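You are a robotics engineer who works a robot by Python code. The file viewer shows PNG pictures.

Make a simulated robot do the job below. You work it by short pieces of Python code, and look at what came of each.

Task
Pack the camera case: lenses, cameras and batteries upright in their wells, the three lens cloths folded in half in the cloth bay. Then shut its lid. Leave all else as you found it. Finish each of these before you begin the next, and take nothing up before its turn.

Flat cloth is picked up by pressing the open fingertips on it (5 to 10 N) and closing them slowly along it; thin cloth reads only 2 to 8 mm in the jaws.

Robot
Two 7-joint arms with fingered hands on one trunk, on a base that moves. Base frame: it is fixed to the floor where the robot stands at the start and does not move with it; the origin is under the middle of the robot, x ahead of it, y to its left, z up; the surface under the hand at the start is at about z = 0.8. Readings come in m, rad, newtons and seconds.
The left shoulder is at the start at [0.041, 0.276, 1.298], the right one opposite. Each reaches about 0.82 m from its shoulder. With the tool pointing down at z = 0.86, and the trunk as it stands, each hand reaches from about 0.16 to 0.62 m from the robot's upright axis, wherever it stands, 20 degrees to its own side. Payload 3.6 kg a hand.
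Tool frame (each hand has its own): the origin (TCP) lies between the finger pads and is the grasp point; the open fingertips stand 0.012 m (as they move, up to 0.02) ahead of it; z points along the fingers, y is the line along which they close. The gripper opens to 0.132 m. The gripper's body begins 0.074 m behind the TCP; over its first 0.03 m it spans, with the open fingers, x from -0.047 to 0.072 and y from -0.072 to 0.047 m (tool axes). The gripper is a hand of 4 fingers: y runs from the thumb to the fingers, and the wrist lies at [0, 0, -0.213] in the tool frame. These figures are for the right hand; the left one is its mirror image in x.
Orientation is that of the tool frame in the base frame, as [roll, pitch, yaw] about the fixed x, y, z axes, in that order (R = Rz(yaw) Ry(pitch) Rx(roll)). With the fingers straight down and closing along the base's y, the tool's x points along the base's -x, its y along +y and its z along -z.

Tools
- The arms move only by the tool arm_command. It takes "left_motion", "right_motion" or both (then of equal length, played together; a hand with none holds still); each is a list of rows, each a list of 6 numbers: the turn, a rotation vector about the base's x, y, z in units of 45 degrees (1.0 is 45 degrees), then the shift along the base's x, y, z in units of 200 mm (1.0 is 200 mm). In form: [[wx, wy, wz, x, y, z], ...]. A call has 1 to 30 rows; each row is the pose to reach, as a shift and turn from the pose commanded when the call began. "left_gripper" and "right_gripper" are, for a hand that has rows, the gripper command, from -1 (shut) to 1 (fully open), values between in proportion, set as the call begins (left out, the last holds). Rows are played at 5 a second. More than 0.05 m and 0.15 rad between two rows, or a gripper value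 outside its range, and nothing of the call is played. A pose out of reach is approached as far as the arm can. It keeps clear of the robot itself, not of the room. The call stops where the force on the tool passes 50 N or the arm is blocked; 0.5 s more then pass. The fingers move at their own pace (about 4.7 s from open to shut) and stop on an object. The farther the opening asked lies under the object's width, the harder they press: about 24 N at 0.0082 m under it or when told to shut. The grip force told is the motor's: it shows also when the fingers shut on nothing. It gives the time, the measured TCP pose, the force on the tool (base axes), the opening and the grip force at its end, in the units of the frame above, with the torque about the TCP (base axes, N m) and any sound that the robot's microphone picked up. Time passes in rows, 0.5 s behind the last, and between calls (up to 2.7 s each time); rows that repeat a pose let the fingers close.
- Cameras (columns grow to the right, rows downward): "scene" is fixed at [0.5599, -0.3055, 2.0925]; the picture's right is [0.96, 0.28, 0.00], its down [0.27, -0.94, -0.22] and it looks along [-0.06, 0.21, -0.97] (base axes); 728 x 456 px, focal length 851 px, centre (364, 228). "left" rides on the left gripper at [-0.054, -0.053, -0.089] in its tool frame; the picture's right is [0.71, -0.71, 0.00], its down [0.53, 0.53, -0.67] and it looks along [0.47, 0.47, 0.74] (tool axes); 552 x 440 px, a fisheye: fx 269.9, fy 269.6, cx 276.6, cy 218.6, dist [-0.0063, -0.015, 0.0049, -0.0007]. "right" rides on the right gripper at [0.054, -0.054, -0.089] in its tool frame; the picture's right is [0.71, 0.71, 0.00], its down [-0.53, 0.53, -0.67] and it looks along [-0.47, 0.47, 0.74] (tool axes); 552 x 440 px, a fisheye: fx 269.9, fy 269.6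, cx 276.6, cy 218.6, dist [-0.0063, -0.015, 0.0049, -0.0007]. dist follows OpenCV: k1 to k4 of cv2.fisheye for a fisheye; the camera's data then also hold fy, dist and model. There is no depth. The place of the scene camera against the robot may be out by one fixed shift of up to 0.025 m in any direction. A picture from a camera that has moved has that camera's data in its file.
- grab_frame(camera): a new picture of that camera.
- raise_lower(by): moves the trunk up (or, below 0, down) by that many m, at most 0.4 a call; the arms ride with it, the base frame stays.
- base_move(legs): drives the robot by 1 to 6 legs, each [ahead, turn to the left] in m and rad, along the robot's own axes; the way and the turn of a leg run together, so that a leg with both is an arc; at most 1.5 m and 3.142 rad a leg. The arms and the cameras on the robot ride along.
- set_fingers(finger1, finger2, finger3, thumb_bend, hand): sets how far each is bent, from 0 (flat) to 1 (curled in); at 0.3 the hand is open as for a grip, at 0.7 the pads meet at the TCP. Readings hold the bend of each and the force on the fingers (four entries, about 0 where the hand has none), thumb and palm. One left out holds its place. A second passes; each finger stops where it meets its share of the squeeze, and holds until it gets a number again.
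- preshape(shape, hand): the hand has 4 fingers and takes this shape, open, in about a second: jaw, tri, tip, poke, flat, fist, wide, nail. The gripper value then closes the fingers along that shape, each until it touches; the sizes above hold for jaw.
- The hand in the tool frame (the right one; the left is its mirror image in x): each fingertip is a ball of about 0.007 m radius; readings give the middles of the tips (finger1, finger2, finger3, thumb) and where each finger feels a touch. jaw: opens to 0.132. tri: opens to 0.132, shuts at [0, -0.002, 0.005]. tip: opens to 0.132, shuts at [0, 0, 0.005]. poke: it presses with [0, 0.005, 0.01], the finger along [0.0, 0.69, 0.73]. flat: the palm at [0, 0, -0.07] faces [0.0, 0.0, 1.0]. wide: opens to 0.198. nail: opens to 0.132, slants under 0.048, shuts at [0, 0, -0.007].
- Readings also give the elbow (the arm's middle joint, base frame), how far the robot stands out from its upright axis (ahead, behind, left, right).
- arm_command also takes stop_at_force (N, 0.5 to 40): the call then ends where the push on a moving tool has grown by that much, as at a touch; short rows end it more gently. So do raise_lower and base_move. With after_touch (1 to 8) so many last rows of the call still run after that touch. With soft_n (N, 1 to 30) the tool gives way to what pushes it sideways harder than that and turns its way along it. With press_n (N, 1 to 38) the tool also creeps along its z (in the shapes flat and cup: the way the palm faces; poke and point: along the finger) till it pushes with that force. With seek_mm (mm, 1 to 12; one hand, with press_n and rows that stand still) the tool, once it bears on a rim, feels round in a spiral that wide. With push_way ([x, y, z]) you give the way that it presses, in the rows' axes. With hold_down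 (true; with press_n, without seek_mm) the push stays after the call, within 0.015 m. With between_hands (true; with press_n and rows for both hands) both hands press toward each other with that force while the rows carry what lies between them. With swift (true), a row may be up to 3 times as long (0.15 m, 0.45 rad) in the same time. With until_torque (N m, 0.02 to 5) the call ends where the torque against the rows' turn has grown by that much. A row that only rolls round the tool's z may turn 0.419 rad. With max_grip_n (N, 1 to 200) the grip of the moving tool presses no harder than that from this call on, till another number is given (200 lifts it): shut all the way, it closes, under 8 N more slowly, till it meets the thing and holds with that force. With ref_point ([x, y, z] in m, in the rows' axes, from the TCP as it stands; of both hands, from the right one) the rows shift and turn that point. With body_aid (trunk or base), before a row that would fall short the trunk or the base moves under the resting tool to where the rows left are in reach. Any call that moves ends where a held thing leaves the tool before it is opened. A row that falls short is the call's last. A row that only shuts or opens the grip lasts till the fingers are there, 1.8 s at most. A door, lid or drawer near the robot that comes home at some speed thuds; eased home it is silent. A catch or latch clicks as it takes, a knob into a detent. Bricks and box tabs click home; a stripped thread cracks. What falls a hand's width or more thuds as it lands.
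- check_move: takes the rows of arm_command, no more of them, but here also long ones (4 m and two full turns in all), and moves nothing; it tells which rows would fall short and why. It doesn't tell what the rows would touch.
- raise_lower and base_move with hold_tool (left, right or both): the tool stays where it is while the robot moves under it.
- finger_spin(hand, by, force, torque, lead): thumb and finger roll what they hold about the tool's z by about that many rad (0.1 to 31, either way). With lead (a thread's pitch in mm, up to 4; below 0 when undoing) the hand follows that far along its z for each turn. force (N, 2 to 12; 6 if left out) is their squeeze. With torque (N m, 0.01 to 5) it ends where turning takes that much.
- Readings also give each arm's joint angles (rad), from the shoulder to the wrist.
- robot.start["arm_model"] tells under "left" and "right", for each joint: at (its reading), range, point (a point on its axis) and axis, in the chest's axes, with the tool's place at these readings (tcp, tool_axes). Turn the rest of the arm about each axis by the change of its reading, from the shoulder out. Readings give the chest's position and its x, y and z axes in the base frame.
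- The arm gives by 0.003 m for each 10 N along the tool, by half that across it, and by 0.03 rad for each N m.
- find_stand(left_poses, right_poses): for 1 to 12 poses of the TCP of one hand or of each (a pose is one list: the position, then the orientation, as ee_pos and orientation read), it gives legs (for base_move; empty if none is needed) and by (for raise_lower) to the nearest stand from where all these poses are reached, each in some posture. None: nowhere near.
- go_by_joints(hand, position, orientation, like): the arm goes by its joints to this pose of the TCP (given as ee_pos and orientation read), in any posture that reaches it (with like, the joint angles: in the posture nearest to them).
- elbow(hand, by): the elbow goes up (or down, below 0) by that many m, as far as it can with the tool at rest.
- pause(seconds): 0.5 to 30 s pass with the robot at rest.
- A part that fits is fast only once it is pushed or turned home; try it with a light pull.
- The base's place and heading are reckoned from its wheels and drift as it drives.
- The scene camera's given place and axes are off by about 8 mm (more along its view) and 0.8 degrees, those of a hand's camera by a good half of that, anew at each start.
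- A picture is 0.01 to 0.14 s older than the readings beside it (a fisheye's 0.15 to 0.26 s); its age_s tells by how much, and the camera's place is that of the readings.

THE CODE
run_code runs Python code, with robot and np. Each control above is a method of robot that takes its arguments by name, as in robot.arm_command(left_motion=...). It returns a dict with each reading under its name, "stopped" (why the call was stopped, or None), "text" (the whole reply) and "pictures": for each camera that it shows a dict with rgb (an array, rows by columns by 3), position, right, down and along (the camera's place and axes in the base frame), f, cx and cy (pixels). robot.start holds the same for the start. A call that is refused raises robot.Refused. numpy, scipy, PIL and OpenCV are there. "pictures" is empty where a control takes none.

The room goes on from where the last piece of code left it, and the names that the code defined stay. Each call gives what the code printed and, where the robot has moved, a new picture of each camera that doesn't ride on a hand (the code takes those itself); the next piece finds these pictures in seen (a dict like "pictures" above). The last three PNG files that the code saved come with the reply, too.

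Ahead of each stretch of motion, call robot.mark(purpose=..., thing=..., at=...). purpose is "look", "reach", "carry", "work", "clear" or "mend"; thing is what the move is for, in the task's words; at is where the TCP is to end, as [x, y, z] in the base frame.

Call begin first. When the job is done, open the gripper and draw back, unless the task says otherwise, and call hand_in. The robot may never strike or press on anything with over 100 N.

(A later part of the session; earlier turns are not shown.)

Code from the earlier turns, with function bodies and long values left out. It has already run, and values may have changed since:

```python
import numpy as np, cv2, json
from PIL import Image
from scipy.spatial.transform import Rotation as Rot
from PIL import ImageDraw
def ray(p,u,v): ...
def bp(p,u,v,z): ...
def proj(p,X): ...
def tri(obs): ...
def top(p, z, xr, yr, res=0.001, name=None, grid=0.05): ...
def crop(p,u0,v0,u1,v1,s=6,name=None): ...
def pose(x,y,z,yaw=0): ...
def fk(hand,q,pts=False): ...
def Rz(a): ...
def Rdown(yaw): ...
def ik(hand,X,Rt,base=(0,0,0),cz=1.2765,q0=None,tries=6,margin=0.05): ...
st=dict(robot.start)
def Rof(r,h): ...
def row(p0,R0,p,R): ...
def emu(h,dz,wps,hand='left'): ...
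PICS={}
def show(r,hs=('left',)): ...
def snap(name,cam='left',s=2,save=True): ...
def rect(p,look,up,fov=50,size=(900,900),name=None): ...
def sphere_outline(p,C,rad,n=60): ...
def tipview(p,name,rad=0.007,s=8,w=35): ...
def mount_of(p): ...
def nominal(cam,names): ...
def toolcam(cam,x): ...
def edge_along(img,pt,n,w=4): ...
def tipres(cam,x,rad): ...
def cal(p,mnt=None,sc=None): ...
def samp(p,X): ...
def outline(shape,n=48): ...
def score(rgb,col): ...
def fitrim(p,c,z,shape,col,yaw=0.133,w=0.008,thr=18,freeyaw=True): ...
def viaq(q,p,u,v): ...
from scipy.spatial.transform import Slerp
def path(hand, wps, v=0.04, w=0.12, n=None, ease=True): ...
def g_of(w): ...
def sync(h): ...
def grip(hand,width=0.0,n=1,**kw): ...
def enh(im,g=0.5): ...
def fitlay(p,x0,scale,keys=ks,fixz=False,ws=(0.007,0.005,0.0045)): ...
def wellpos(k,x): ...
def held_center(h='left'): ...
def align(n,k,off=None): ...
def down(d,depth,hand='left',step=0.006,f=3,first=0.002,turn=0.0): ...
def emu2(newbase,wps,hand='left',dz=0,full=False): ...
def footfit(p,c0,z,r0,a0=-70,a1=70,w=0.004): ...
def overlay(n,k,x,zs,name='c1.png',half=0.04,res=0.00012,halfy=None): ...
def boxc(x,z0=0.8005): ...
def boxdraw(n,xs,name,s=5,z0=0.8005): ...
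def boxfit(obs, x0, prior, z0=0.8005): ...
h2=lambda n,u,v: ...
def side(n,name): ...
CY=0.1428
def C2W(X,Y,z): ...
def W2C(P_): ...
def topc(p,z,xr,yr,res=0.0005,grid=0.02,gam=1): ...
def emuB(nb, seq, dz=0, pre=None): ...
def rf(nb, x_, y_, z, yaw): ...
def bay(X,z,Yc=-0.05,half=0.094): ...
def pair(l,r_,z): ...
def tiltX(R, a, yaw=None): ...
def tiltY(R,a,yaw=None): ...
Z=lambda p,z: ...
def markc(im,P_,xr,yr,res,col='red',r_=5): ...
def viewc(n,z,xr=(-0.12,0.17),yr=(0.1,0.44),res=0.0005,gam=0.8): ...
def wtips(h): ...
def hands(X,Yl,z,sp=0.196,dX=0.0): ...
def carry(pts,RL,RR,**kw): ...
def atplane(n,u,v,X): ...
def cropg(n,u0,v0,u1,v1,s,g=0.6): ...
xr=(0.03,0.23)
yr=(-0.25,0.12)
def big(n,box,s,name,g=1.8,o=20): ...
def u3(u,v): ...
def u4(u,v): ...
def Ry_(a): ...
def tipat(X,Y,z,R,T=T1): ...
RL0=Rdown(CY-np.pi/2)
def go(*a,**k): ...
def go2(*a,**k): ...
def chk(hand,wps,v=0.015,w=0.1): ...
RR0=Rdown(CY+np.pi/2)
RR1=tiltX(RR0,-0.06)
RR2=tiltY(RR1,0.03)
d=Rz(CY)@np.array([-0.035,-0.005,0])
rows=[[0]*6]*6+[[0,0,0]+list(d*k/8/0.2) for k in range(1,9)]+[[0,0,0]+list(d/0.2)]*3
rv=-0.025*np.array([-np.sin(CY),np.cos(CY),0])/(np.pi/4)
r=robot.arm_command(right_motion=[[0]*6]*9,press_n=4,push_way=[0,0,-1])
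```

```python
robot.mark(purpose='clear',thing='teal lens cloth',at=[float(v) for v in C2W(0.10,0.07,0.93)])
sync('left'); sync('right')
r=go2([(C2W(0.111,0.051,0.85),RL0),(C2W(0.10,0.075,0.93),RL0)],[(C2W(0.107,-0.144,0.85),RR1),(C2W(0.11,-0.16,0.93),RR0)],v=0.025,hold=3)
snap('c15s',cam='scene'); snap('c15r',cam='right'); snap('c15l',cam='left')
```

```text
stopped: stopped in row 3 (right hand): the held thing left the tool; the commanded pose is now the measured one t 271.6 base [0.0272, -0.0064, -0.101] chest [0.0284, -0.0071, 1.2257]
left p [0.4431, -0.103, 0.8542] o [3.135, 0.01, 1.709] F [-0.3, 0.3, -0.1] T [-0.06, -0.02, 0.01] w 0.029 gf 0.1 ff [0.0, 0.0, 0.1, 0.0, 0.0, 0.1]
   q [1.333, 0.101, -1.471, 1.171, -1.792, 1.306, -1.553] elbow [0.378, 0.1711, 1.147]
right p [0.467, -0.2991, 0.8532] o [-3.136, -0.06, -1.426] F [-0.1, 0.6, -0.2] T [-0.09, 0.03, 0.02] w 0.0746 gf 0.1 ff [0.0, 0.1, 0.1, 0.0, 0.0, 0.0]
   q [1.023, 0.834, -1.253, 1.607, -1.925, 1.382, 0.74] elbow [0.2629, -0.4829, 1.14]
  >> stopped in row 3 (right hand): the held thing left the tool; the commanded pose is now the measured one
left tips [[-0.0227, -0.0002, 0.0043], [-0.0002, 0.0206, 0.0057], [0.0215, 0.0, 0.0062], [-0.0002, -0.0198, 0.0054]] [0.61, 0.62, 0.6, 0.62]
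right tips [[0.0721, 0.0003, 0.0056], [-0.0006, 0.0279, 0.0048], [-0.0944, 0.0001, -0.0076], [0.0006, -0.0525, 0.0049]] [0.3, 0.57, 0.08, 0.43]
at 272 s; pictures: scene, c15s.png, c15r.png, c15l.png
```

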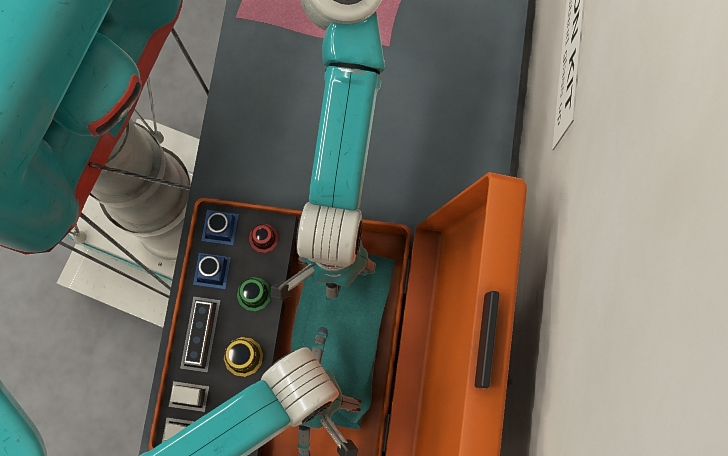

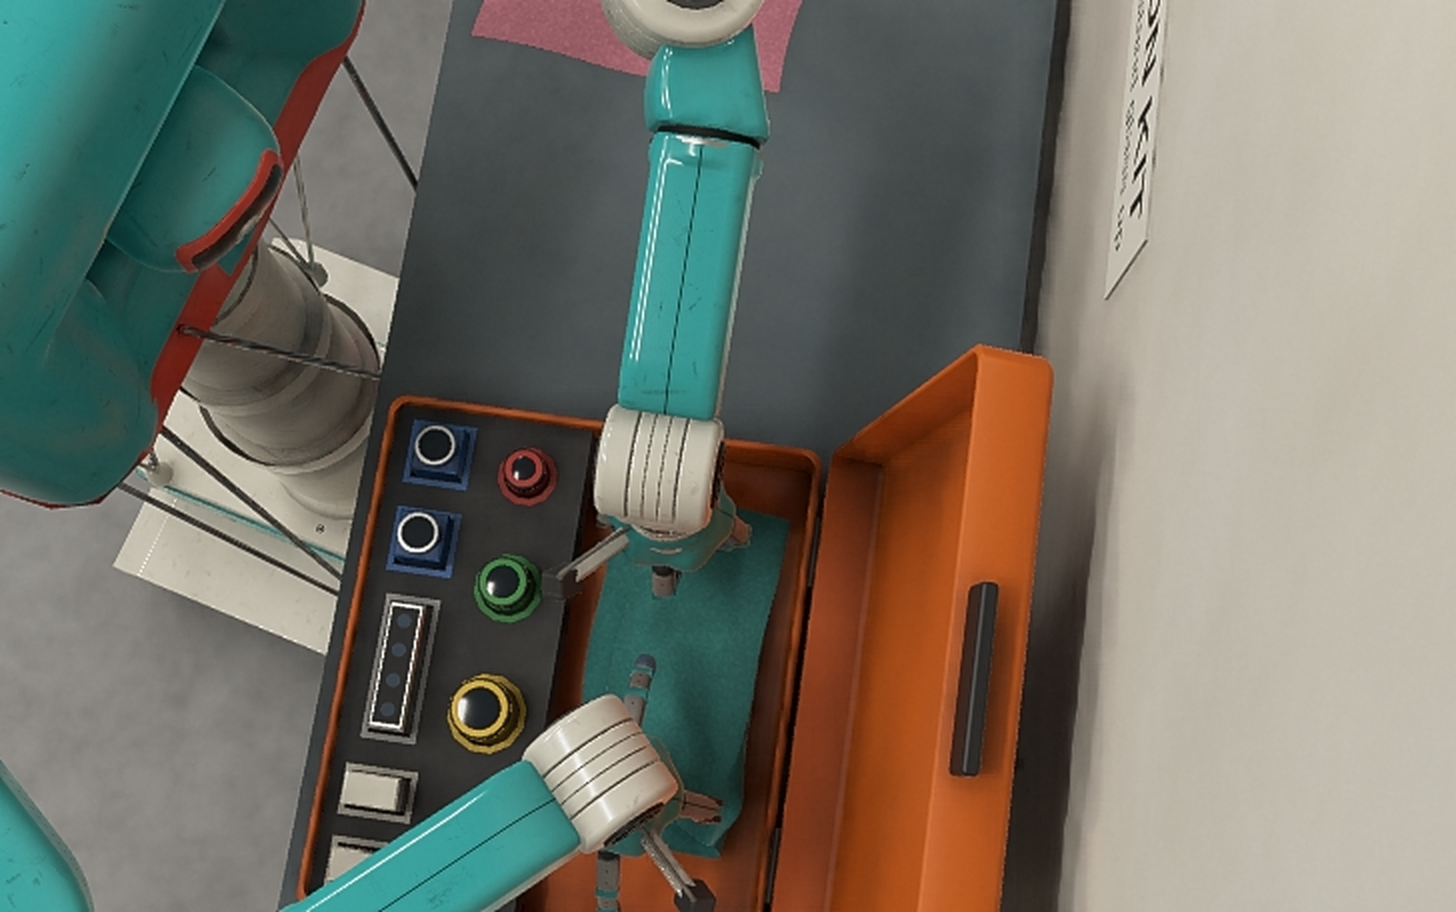

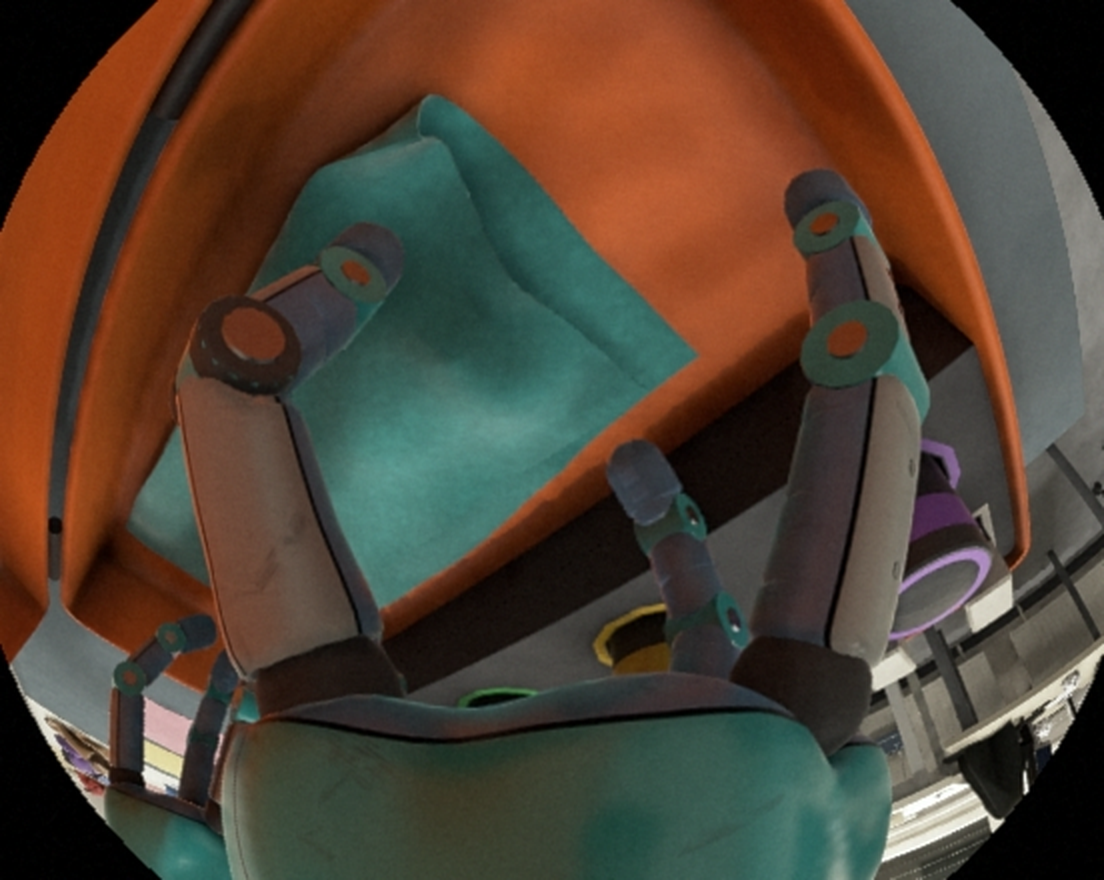

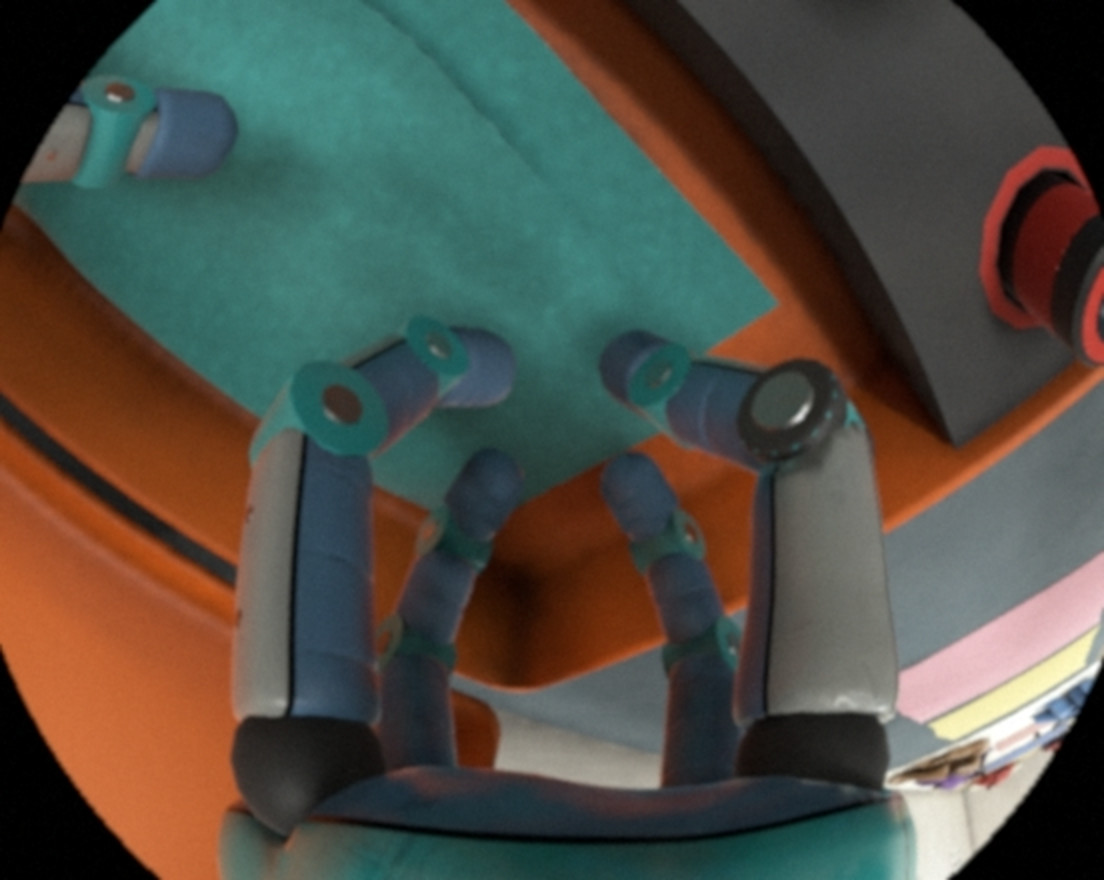

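```python
Image.fromarray(viewc('c15r',0.808,xr,yr,0.0003,gam=0.7)).save('w1.png')
Image.fromarray(viewc('c15s',0.808,xr,yr,0.0003,gam=0.7)).save('w0.png')
import pprint
print(list(PICS.keys()))
```

```text
['L1', 'R1', 'S1', 'L2', 'R2', 'S2', 'L0', 'R0', 'S0', 'L3', 'S3', 'L4', 'L4b', 'L4c', 'L5', 'L6', 'L7', 'L8', 'L9', 'L10', 'L11', 'L12', 'L13', 'L14', 'L15', 'L16', 'L17', 'L18', 'L19', 'L20', 'L21', 'L22', 'L23', 'L24', 'L25', 'L26', 'L27', 'L28', 'L29', 'L30', 'L31', 'L32', 'L33', 'L34', 'L35', 'L36', 'L37', 'L38', 'L39', 'L40', 'L41', 'R41', 'L42', 'L43', 'R43', 'S43', 'L44', 'R44', 'L45', 'R45', 'L46', 'R46', 'S46', 'R47', 'L47', 'R48', 'L48', 'R49', 'L49', 'R50', 'L50', 'R51', 'L51', 'R52', 'L52', 'S52', 'R53', 'L53', 'S53', 'c0s', 'c0l', 'c0r', 'c1s', 'c1l', 'c1r', 'c2s', 'c2l', 'c2r', 'c3s', 'c3l', 'c3r', 'c4s', 'c4l', 'c4r', 'c5s', 'c5r', 'c6r', 'c7r', 'c8s', 'c8l', 'c8r', 'c9s', 'c9l', 'c9r', 'c10s', 'c10l', 'c10r', 'c11r', 'c11s', 'c11l', 'c12r', 'c12s', 'c13r', 'c13s', 'c14r', 'c14s', 'c15s', 'c15r', 'c15l']
at 272 s; pictures: w1.png, w0.png
```

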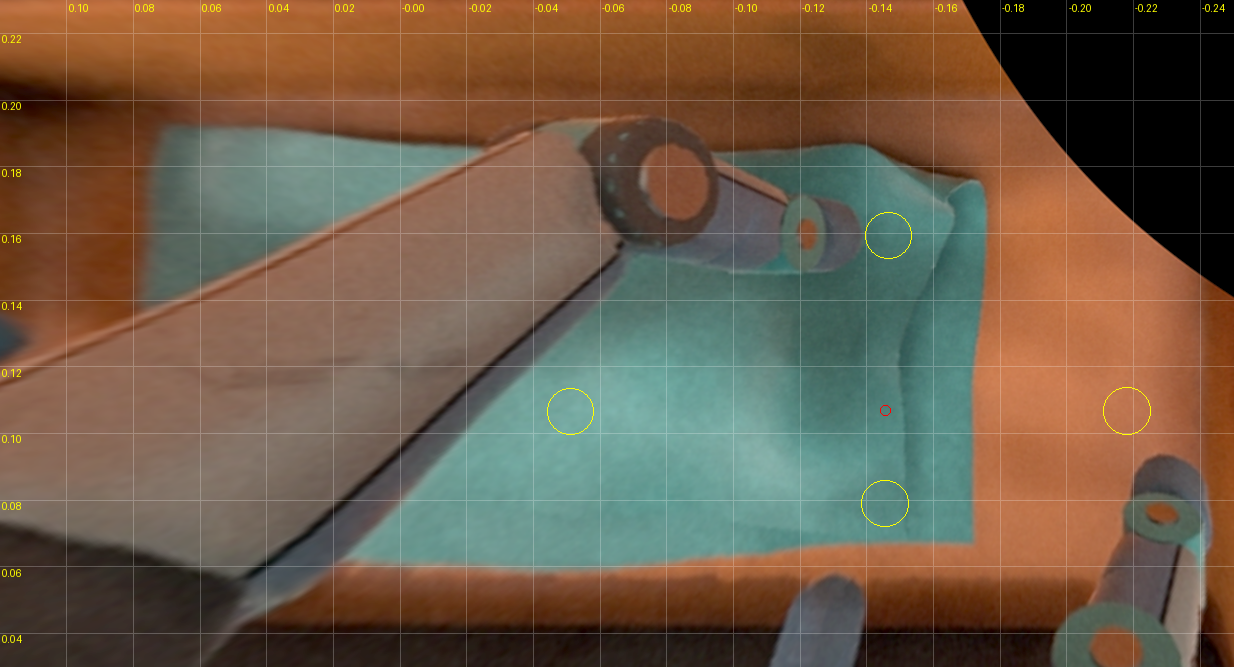

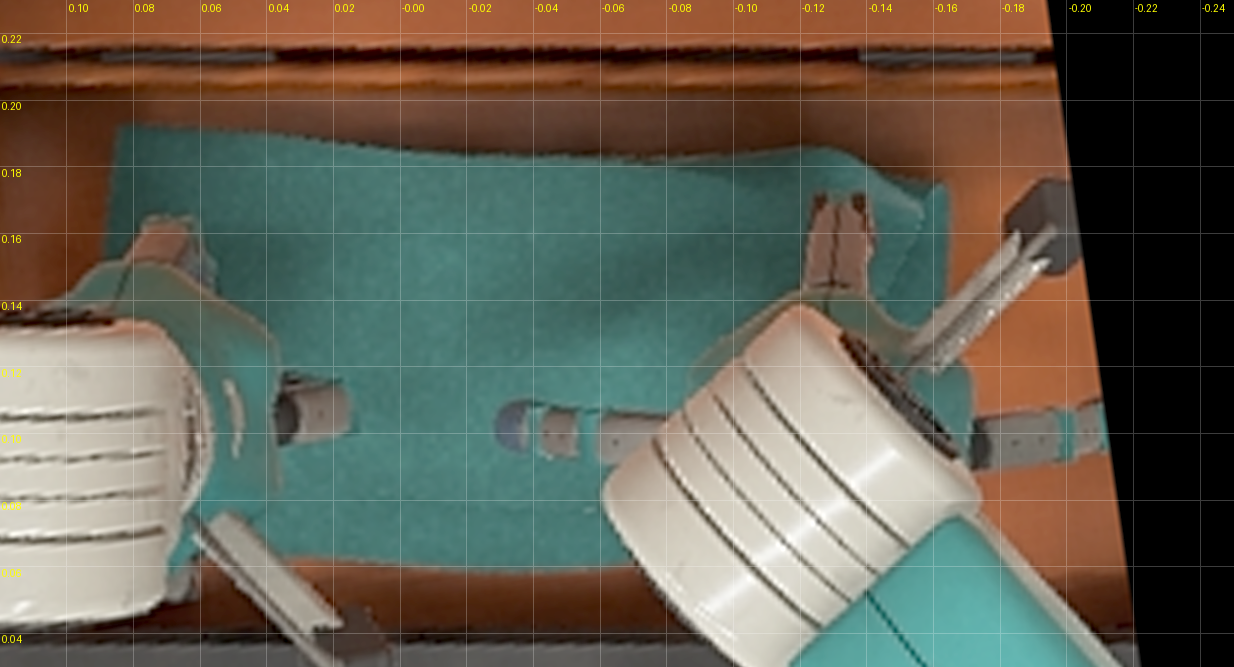

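```python
PK=dict(FR=np.array([0.165,0.251]),FL=np.array([0.144,0.498]),BL=np.array([0.390,0.517]),BR=np.array([0.413,0.269]))
YK=dict(FR=np.array([0.133,0.514]),FL=np.array([0.092,0.758]),BL=np.array([0.341,0.792]),BR=np.array([0.381,0.552]))
def pinchposes(l,r_,z=0.812,ins=0.015,lean=0.06):
    # l, r_: ends of the middle line (left hand, right hand)
    u=(l-r_)/np.linalg.norm(l-r_); f=np.array([u[1],-u[0]]); yaw=np.arctan2(f[1],f[0])
    pl=l-u*ins+f*0.0165; pr=r_+u*ins-f*0.0165
    return (np.r_[pl,z],tiltX(Rdown(yaw-np.pi/2),lean,yaw)),(np.r_[pr,z],tiltX(Rdown(yaw+np.pi/2),-lean,yaw)),yaw
def opts(K): return {'A':((K['FL']+K['BL'])/2,(K['FR']+K['BR'])/2),'B':((K['FL']+K['FR'])/2,(K['BL']+K['BR'])/2)}
def up(w,z): return (np.r_[w[0][:2],z],w[1])
pre=[((C2W(0.10,0.075,0.97),RL0),(C2W(0.10,-0.16,0.97),RR0))]
for k,(l,r_) in opts(PK).items():
    wl,wr,yaw=pinchposes(l,r_)
    for h in (0.5,0.65,0.8,0.95,1.1,1.25):
        print(k,h,emuB((0.02,0.0,h),[(up(wl,0.95),up(wr,0.95)),(wl,wr),(up(wl,1.0),up(wr,1.0))],0,pre)[:250])
```

```text
A 0.5 right hand would fall short: row 3, 4 (row 3: the arm would meet the robot's body; short by 0.069 m and 0.0 rad; the last pose is in reach with the trunk moved by -0.25 m
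A 0.65 ok
A 0.8 ok
A 0.95 left hand would fall short: row 2, 3, 4 (row 2: joint 7 at its end (1 is at the shoulder); short by 0.006 m and 0.035 rad; another posture of the arm reaches the last pos
A 1.1 left hand would fall short: row 2, 3, 4 (row 2: joint 7 at its end (1 is at the shoulder); short by 0.022 m and 0.175 rad; another posture of the arm reaches the last pos
A 1.25 left hand would fall short: row 2, 3, 4 (row 2: the arm would meet the robot's body; short by 0.048 m and 0.419 rad; no clear posture reaches the last pose from here; it 
B 0.5 right hand would fall short: row 2, 3, 4 (row 2: the arm would meet the robot's body; short by 0.07 m and 0.157 rad; no clear posture reaches the last pose from here; it 
B 0.65 right hand would fall short: row 2, 3, 4 (row 2: the arm would meet the robot's body; short by 0.011 m and 0.017 rad; no clear posture reaches the last pose from here; it
B 0.8 ok
B 0.95 ok
B 1.1 ok
B 1.25 ok
at 272 s; pictures: scene
```

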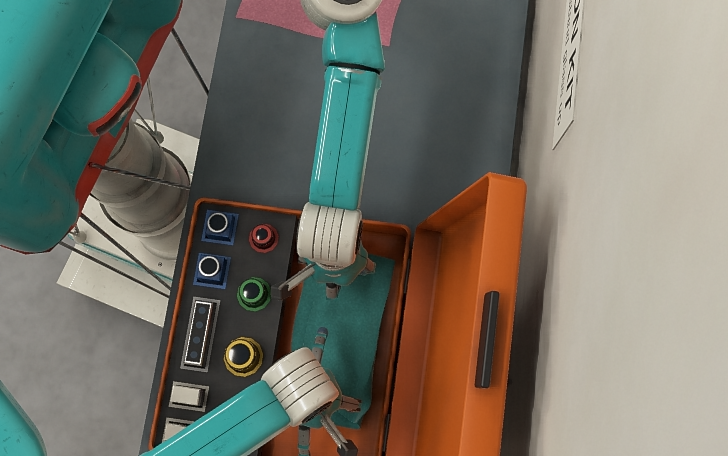

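```python
wl,wr,yawP=pinchposes(*opts(PK)['A'])
nb=(0.02,0.0,0.71)
def asnow(w,nb):
    b=np.array(st['robot x, y, heading']); A=Rz(b[2]-nb[2]); return (A@(np.array(w[0])-[nb[0],nb[1],0])+[b[0],b[1],0],A@w[1])
pl,pr=asnow(up(wl,0.93),nb),asnow(up(wr,0.93),nb)
print(pl[0],pr[0])
def mid(Ra,Rb,t): return Slerp([0,1],Rot.from_matrix([Ra,Rb]))(t).as_matrix()
WL=[(C2W(0.108,0.065,0.905),RL0),(np.array([0.455,0.045,0.93]),mid(RL0,pl[1],0.45)),pl]
WR=[(C2W(0.104,-0.15,0.905),RR1),(np.array([0.425,-0.17,0.93]),mid(RR1,pr[1],0.45)),pr]
go2(WL,WR,v=0.035,w=0.1,check='only')
robot.mark(purpose='reach',thing='pink lens cloth',at=[float(v) for v in wl[0]])
robot.set_fingers(hand='left',finger1=0.08,finger2=0.70,finger3=0.52,thumb_bend=0.5)
robot.set_fingers(hand='right',finger1=0.52,finger2=0.70,finger3=0.08,thumb_bend=0.5)
r=go2(WL,WR,v=0.035,w=0.1)
print(r['text'][-1500:])
snap('p0s',cam='scene')
```

```text
[0.56771469 0.14192079 0.93      ] [ 3.98511914e-01 -1.74673923e-04  9.30000000e-01]
ok 13
stopped: None t 277.2 base [0.0272, -0.0063, -0.101] chest [0.0286, -0.0071, 1.2257]
left p [0.5684, 0.1425, 0.9297] o [-3.141, -0.054, 0.85] F [-0.1, 0.2, 0.0] T [-0.06, 0.0, 0.01] w 0.0874 gf 0.0 ff [0.1, 0.0, 0.1, 0.0, 0.1, 0.0]
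   q [1.36, 0.754, -1.449, 1.422, -1.648, 1.339, -2.812] elbow [0.3931, 0.3588, 1.2161]
right p [0.3988, -0.0002, 0.9305] o [3.14, -0.065, -2.295] F [-0.1, 0.6, 0.2] T [-0.09, 0.01, 0.01] w 0.0393 gf 0.1 ff [0.0, 0.0, 0.0, 0.0, 0.0, 0.0]
   q [1.257, 0.143, -1.196, 1.478, -1.901, 1.696, 2.135] elbow [0.3333, -0.2701, 1.135]
left tips [[-0.0939, 0.0003, -0.0074], [0.0, 0.0067, 0.0054], [0.0358, 0.0001, 0.0069], [0.0, -0.0386, 0.006]] [0.08, 0.7, 0.52, 0.51]
right tips [[0.0369, 0.0003, 0.0052], [0.0, 0.0078, 0.005], [-0.0941, 0.0, -0.0077], [-0.0001, -0.0395, 0.0051]] [0.52, 0.7, 0.08, 0.5]
clock: 277.2
left_ee_pos: [0.5684, 0.1425, 0.9297]
left_orientation: [-3.141, -0.054, 0.85]
left_ft_force: [-0.1, 0.2, 0.0]
left_ft_torque: [-0.06, 0.0, 0.01]
left_grip_width: 0.0874
left_gripper_force: 0.0
left_shape: fingers
left_bend: [0.08, 0.7, 0.52, 0.51]
left_finger forces: [0.1, 0.0, 0.1, 0.0, 0.1, 0.0]
left_fingertips: [[-0.0939, 0.0003, -0.0074], [0.0, 0.0067, 0.0054], [0.0358, 0.0001, 0.0069], [0.0, -0.0386, 0.006]]
left_joint angles: [1.36, 0.754, -1.449, 1.422, -1.648, 1.339, -2.812]
left_elbow: [0.3931, 0.3588, 1.2161]
right_ee_pos: [0.3988, -0.0002, 0.9305]
right_orientation: [3.14, -0.065, -2.295]
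right_ft_force: [-0.1, 0.6, 0.2]
right_ft_torque: [-0.09, 0.01, 0.01]
right_grip_width: 0.0393
right_gripper_force: 0.1
right_shape: fingers
right_bend: [0.52, 0.7, 0.08, 0.5]
right_finger forces: [0.0, 0.0, 0.0, 0.0, 0.0, 0.0]
right_fingertips: [[0.0369, 0.0003, 0.0052], [0.0, 0.0078, 0.005], [-0.0941, 0.0, -0.0077], [-0.0001, -0.0395, 0.0051]]
right_joint angles: [1.257, 0.143, -1.196, 1.478, -1.901, 1.696, 2.135]
right_elbow: [0.3333, -0.2701, 1.135]
left joints allow a turn about the tool's z of: [0.175, -5.76]
right joints allow a turn about the tool's z of: [1.047, -5.061]
trunk travel left (down, up): [-0.503, 0.173]
robot x, y, heading: [0.0272, -0.0063, -0.101]
stands out: [0.57, 0.26, 0.47, 0.35]
chest position: [0.0286, -0.0071, 1.2257]
chest axes: [[0.9949, -0.1, -0.0107], [0.1, 0.995, 0.0001], [0.0106, -0.0011, 0.9999]]
at 277 s; pictures: scene, p0s.png
```

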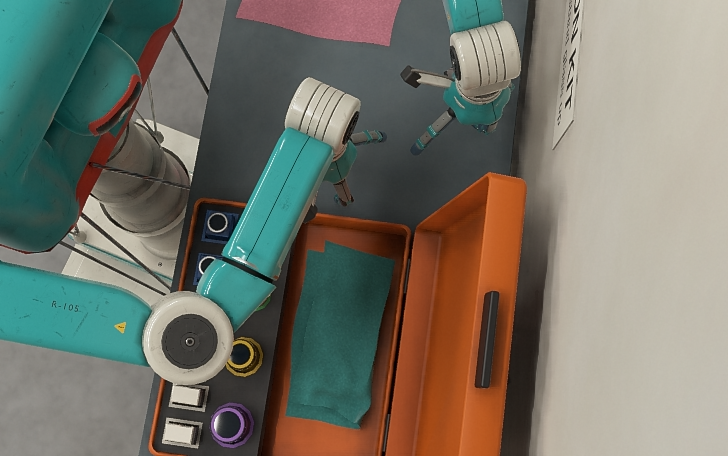

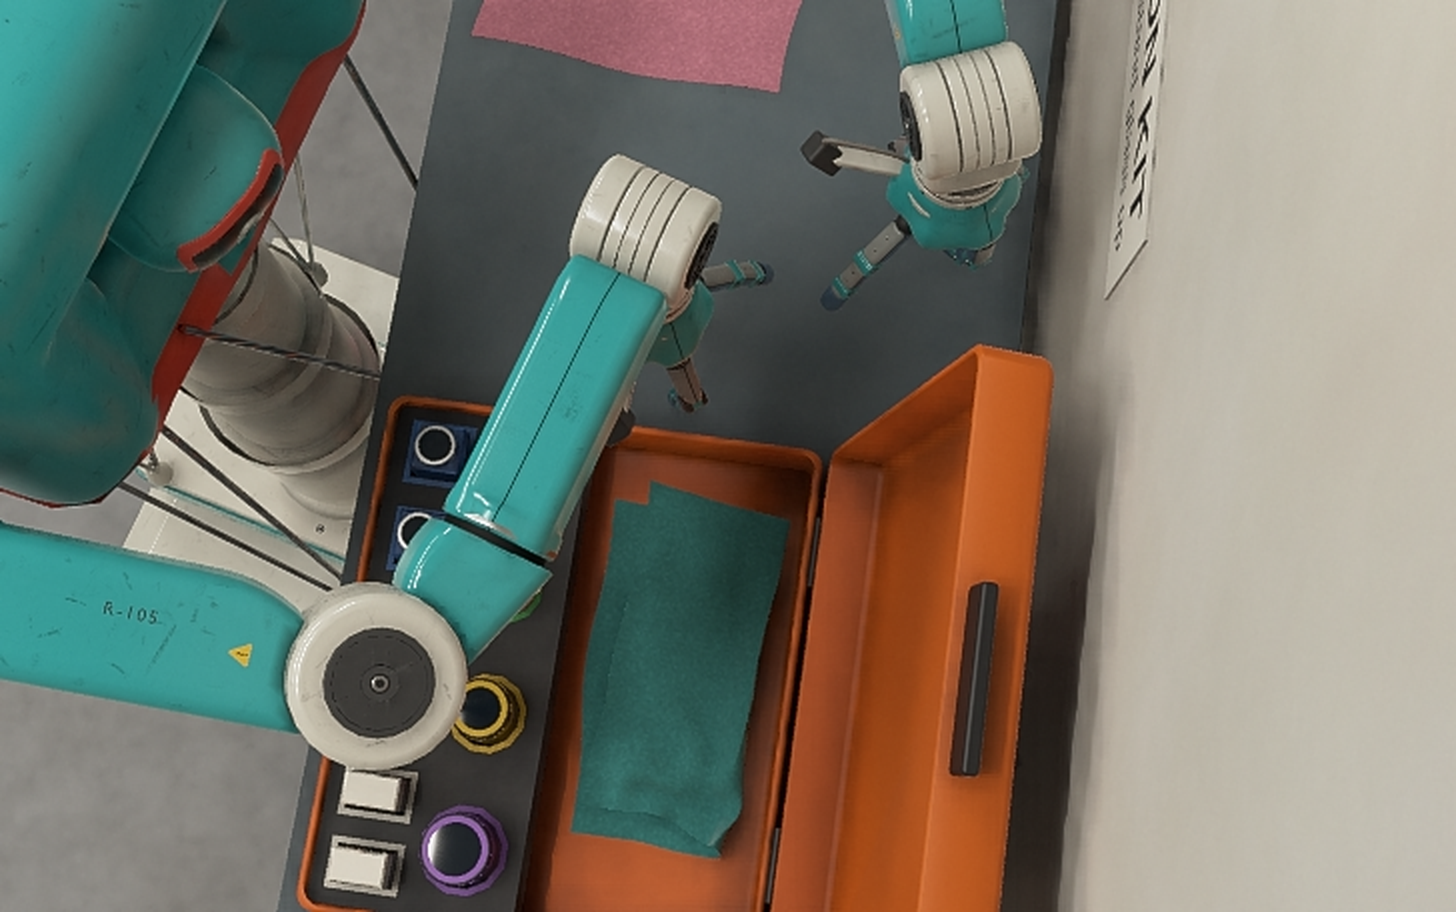

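```python
r=robot.base_move(legs=[[0,0.81]]); show(r,('left','right')); sync('left'); sync('right')
snap('p1s',cam='scene'); snap('p1l',cam='left'); snap('p1r',cam='right')
print(wl[0],wr[0])
```

```text
stopped: None t 279.7 base [0.0442, -0.0365, 0.704] chest [0.0511, -0.035, 1.2256]
left p [0.3165, 0.4577, 0.9298] o [-3.142, -0.056, 1.655] F [0.0, -0.2, -0.1] T [0.0, 0.0, 0.01] w 0.0874 gf 0.1 ff [0.0, 0.0, 0.0, 0.0, 0.1, 0.1]
   q [1.358, 0.757, -1.449, 1.429, -1.651, 1.337, -2.808] elbow [0.0379, 0.482, 1.217]
right p [0.302, 0.2378, 0.93] o [3.138, -0.063, -1.489] F [-0.4, 0.4, 0.0] T [-0.08, -0.05, 0.02] w 0.0393 gf 0.0 ff [0.0, 0.0, 0.1, 0.1, 0.0, 0.0]
   q [1.257, 0.138, -1.196, 1.47, -1.902, 1.695, 2.131] elbow [0.4501, 0.0031, 1.1341]
[0.2847633  0.49401982 0.812     ] [0.2712367  0.27348018 0.812     ]
at 280 s; pictures: scene, p1s.png, p1l.png, p1r.png
```

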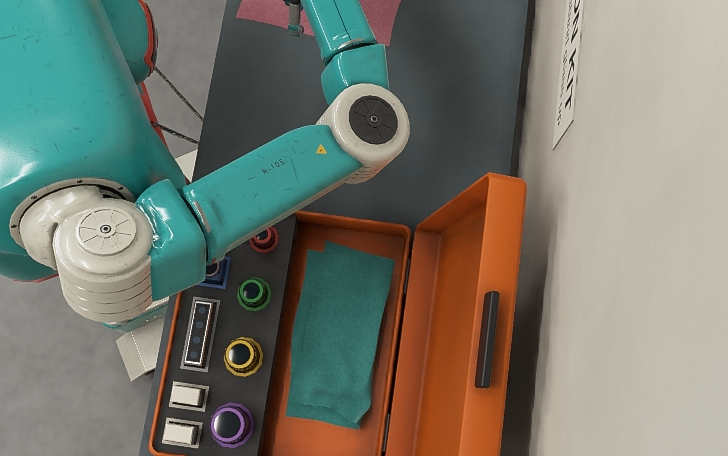

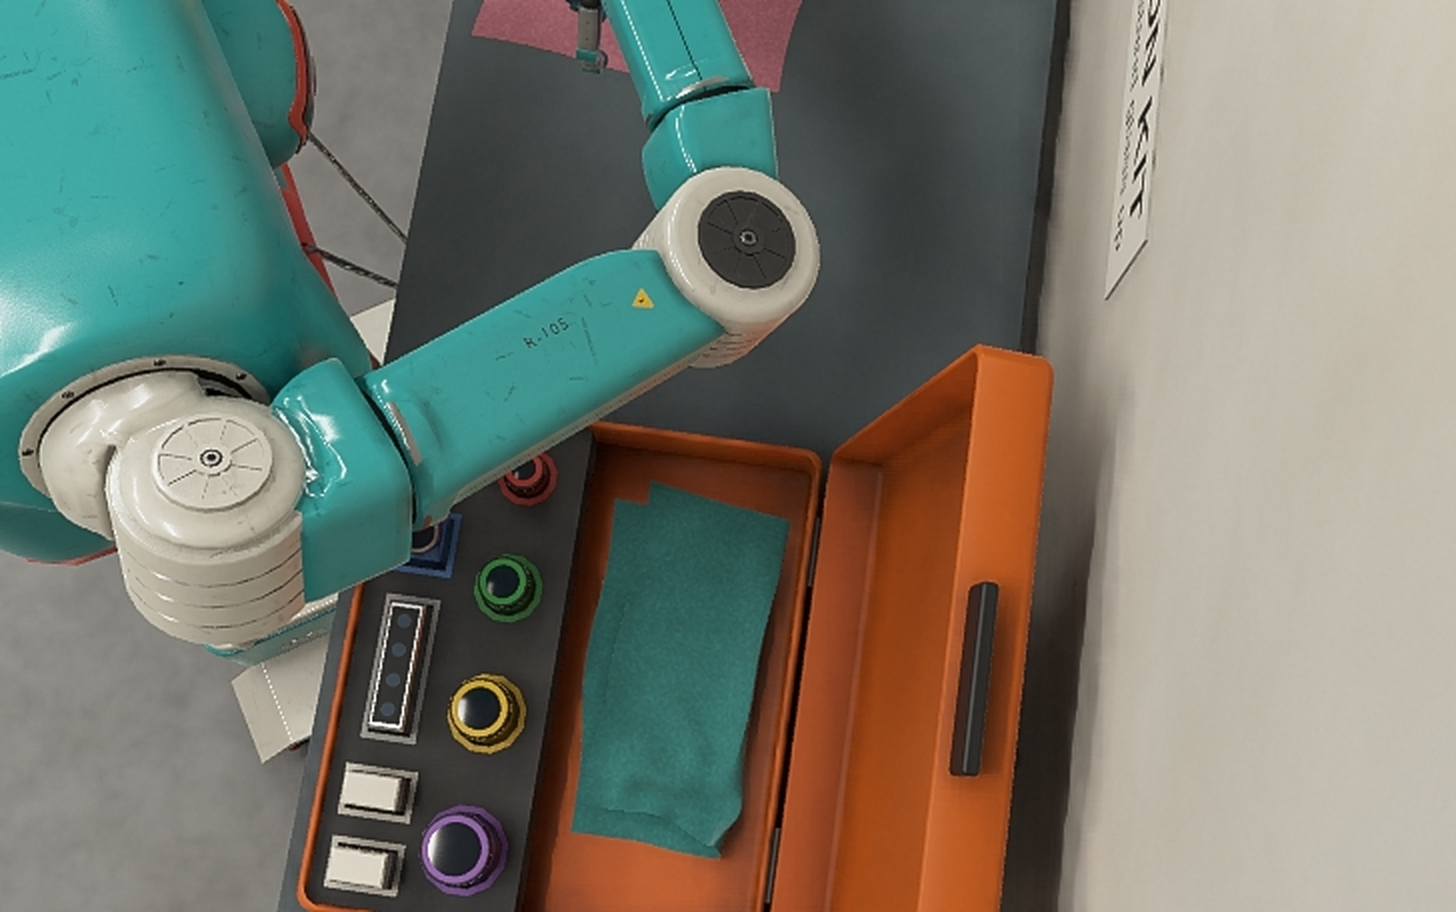

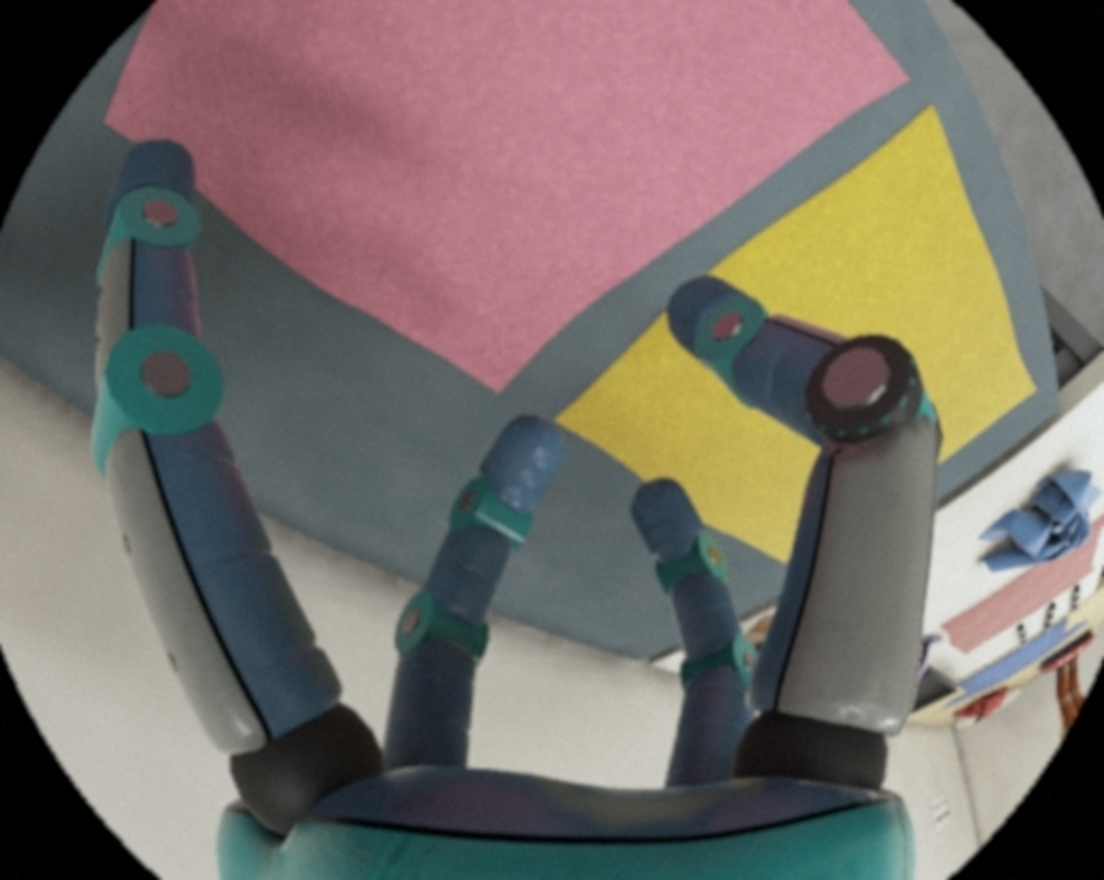

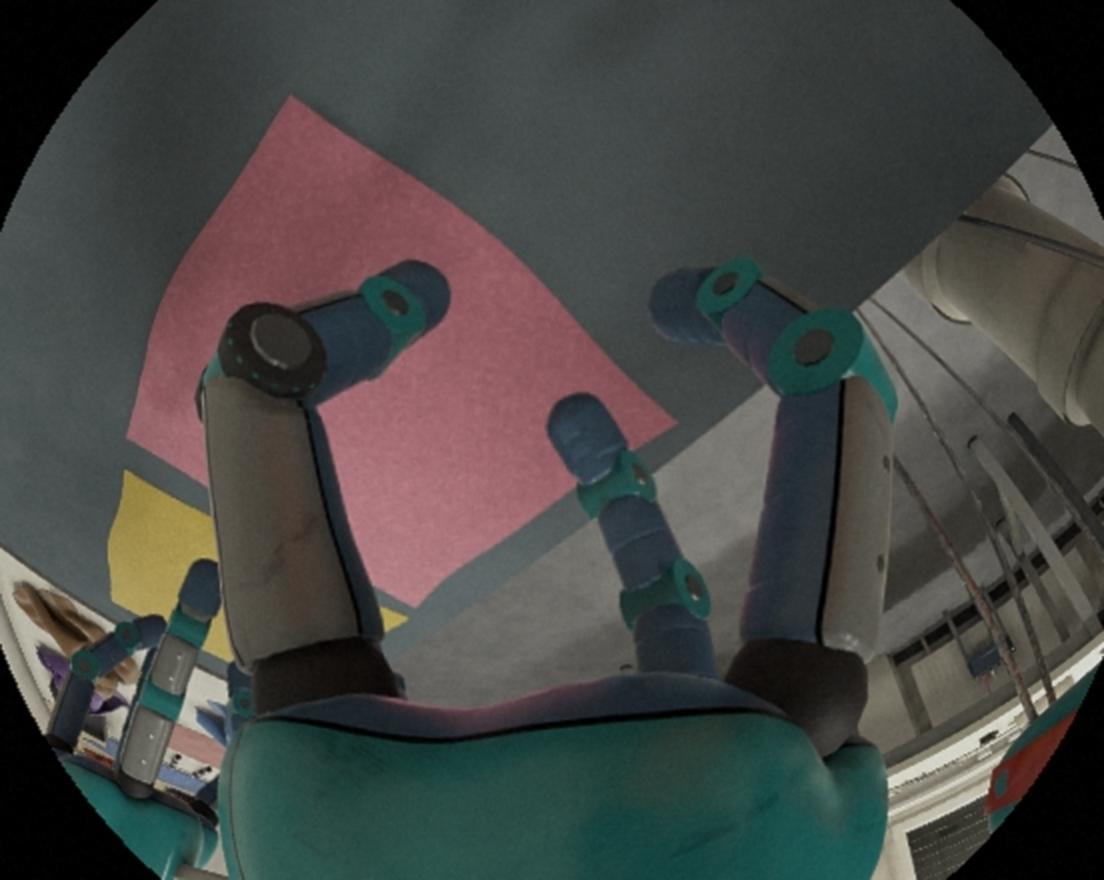

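```python
def viewt(n,z,xr,yr,res=0.0005,name=None):
    p=cal(n); im=top(p,z,xr,yr,res,grid=0.02); d=ImageDraw.Draw(im)
    if 'tp' in p:
        for t,c,rad in [(np.zeros(3),'red',3)]+[(t,'yellow',0.007/res) for t in p['tips']]:
            P=p['tp']+p['tR']@t; u,v=(yr[1]-P[1])/res,(xr[1]-P[0])/res; d.ellipse([u-rad,v-rad,u+rad,v+rad],outline=c)
    if name: im.save(name)
    return im
def b2(n,u,v,z=0.802): return bp(cal(n),(u+.5)/2-.5,(v+.5)/2-.5,z)[:2].round(4)
print('left cam: BL',b2('p1l',498,393),'FL',b2('p1l',909,79),'BR',b2('p1l',104,121),'| yellow FR',b2('p1l',934,104),'BR',b2('p1l',553,419),'FL',b2('p1l',1036,390))
print('right cam: BR',b2('p1r',291,95),'FR',b2('p1r',678,423),'BL',b2('p1r',126,437),'FL',b2('p1r',415,607))
viewt('p1l',0.802,(0.1,0.46),(0.2,0.6),0.0004,'w0.png'); viewt('p1r',0.802,(0.1,0.46),(0.2,0.6),0.0004,'w1.png')
```

```text
left cam: BL [0.3921 0.51  ] FL [0.1469 0.4936] BR [0.4124 0.2699] | yellow FR [0.1389 0.5101] BR [0.3832 0.5415] FL [0.1026 0.7515]
right cam: BR [0.4229 0.2654] FR [0.1761 0.2473] BL [0.4024 0.5063] FL [0.1585 0.4884]
at 280 s; pictures: w0.png, w1.png
```

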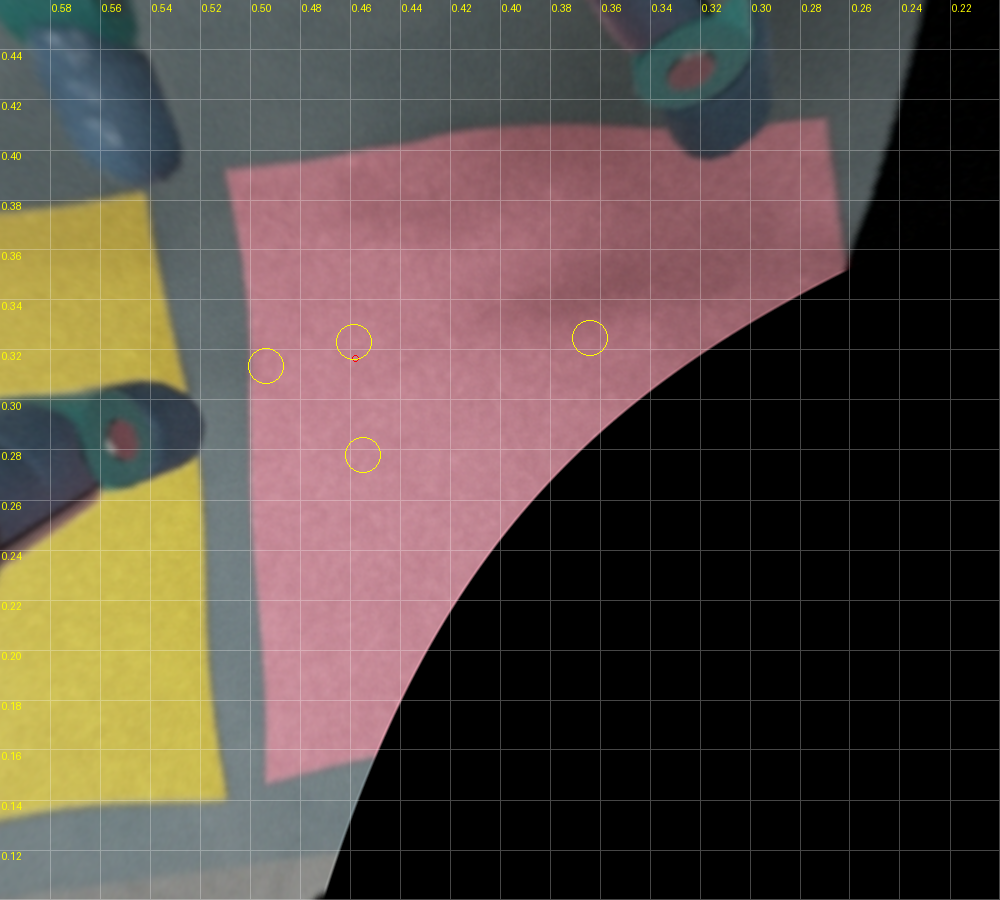

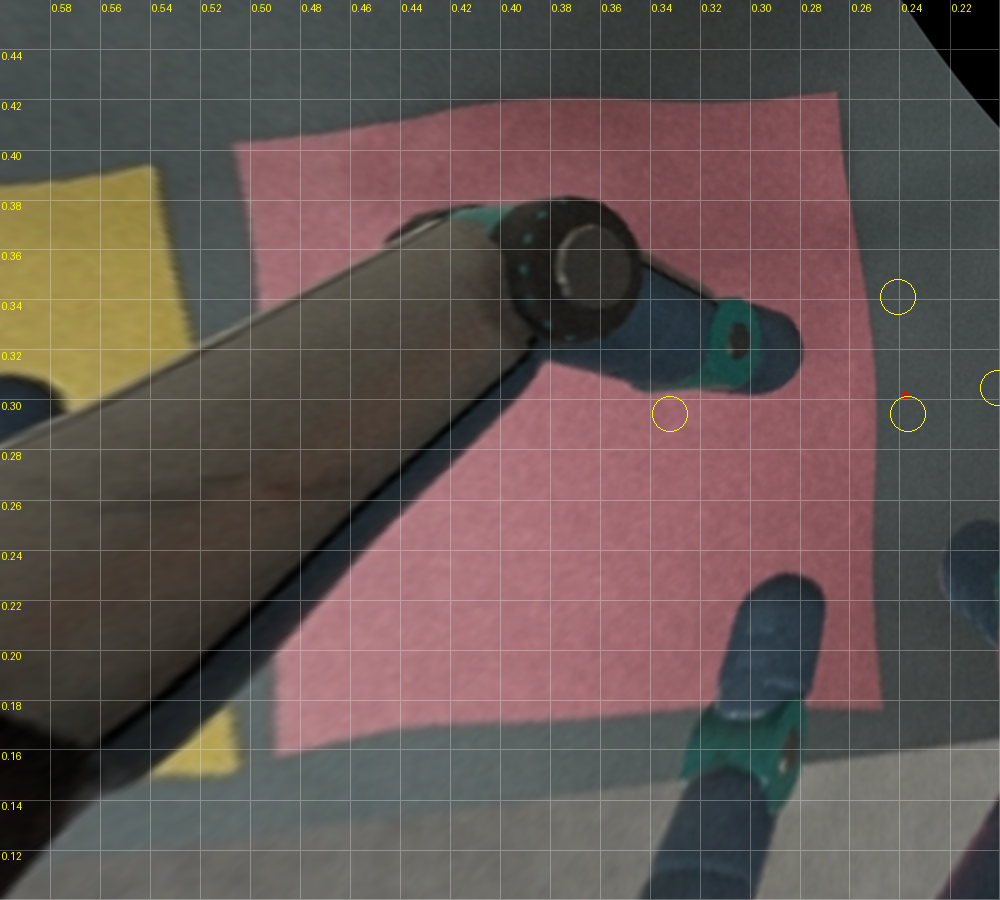

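```python
def pinch2(l,r_,yaw,z,ins=0.014,off=0.016,lean=0.06):
    f=np.array([np.cos(yaw),np.sin(yaw)]); u=np.array([-f[1],f[0]])
    return (np.r_[np.array(l)-u*ins+f*off,z],tiltX(Rdown(yaw-np.pi/2),lean,yaw)),(np.r_[np.array(r_)+u*ins-f*off,z],tiltX(Rdown(yaw+np.pi/2),-lean,yaw))
wl,wr=pinch2((0.2695,0.4998),(0.2995,0.2497),0.07,0.812)
print(wl[0],wr[0])
r=go2([up(wl,0.86),up(wl,0.826)],[up(wr,0.86),up(wr,0.826)],v=0.025,hold=3)
print(wtips('left').round(4),wtips('right').round(4))
snap('p2l',cam='left',save=False); snap('p2r',cam='right',save=False)
viewt('p2l',0.802,(0.1,0.46),(0.3,0.6),0.0004,'w0.png'); viewt('p2r',0.802,(0.1,0.46),(0.2,0.5),0.0004,'w1.png')
```

```text
[0.28644002 0.48695337 0.812     ] [0.28255998 0.26254663 0.812     ]
stopped: None t 281.8 base [0.0442, -0.0364, 0.704] chest [0.0506, -0.0347, 1.2253]
left p [0.2856, 0.487, 0.8259] o [-3.14, -0.054, 1.642] F [-0.1, 0.0, 0.1] T [-0.04, -0.03, 0.01] w 0.0874 gf 0.0 ff [0.0, 0.0, 0.1, 0.0, 0.0, 0.0]
   q [1.185, 0.728, -1.51, 1.3, -1.747, 1.159, -2.918] elbow [0.023, 0.4789, 1.1621]
right p [0.2815, 0.2624, 0.8259] o [-3.14, -0.058, -1.505] F [-0.5, 0.5, 0.1] T [-0.11, -0.07, 0.02] w 0.0393 gf 0.1 ff [0.1, 0.0, 0.0, 0.0, 0.1, 0.1]
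   q [1.157, -0.035, -1.337, 1.148, -2.019, 1.482, 2.032] elbow [0.3999, 0.016, 1.0939]
left tips [[-0.0939, 0.0003, -0.0074], [0.0, 0.0067, 0.0054], [0.0358, 0.0001, 0.0069], [0.0, -0.0386, 0.006]] [0.08, 0.7, 0.52, 0.51]
right tips [[0.0369, 0.0003, 0.0052], [0.0, 0.0078, 0.005], [-0.0941, 0.0, -0.0077], [-0.0001, -0.0395, 0.0051]] [0.52, 0.7, 0.08, 0.5]
[[0.2926 0.3931 0.8282]
 [0.2923 0.4878 0.8205]
 [0.2831 0.523  0.8209]
 [0.2471 0.4846 0.82  ]] [[0.2837 0.2253 0.8228]
 [0.2737 0.2616 0.8209]
 [0.2753 0.3566 0.8281]
 [0.3209 0.2648 0.8209]]
at 282 s; pictures: scene, w0.png, w1.png
```

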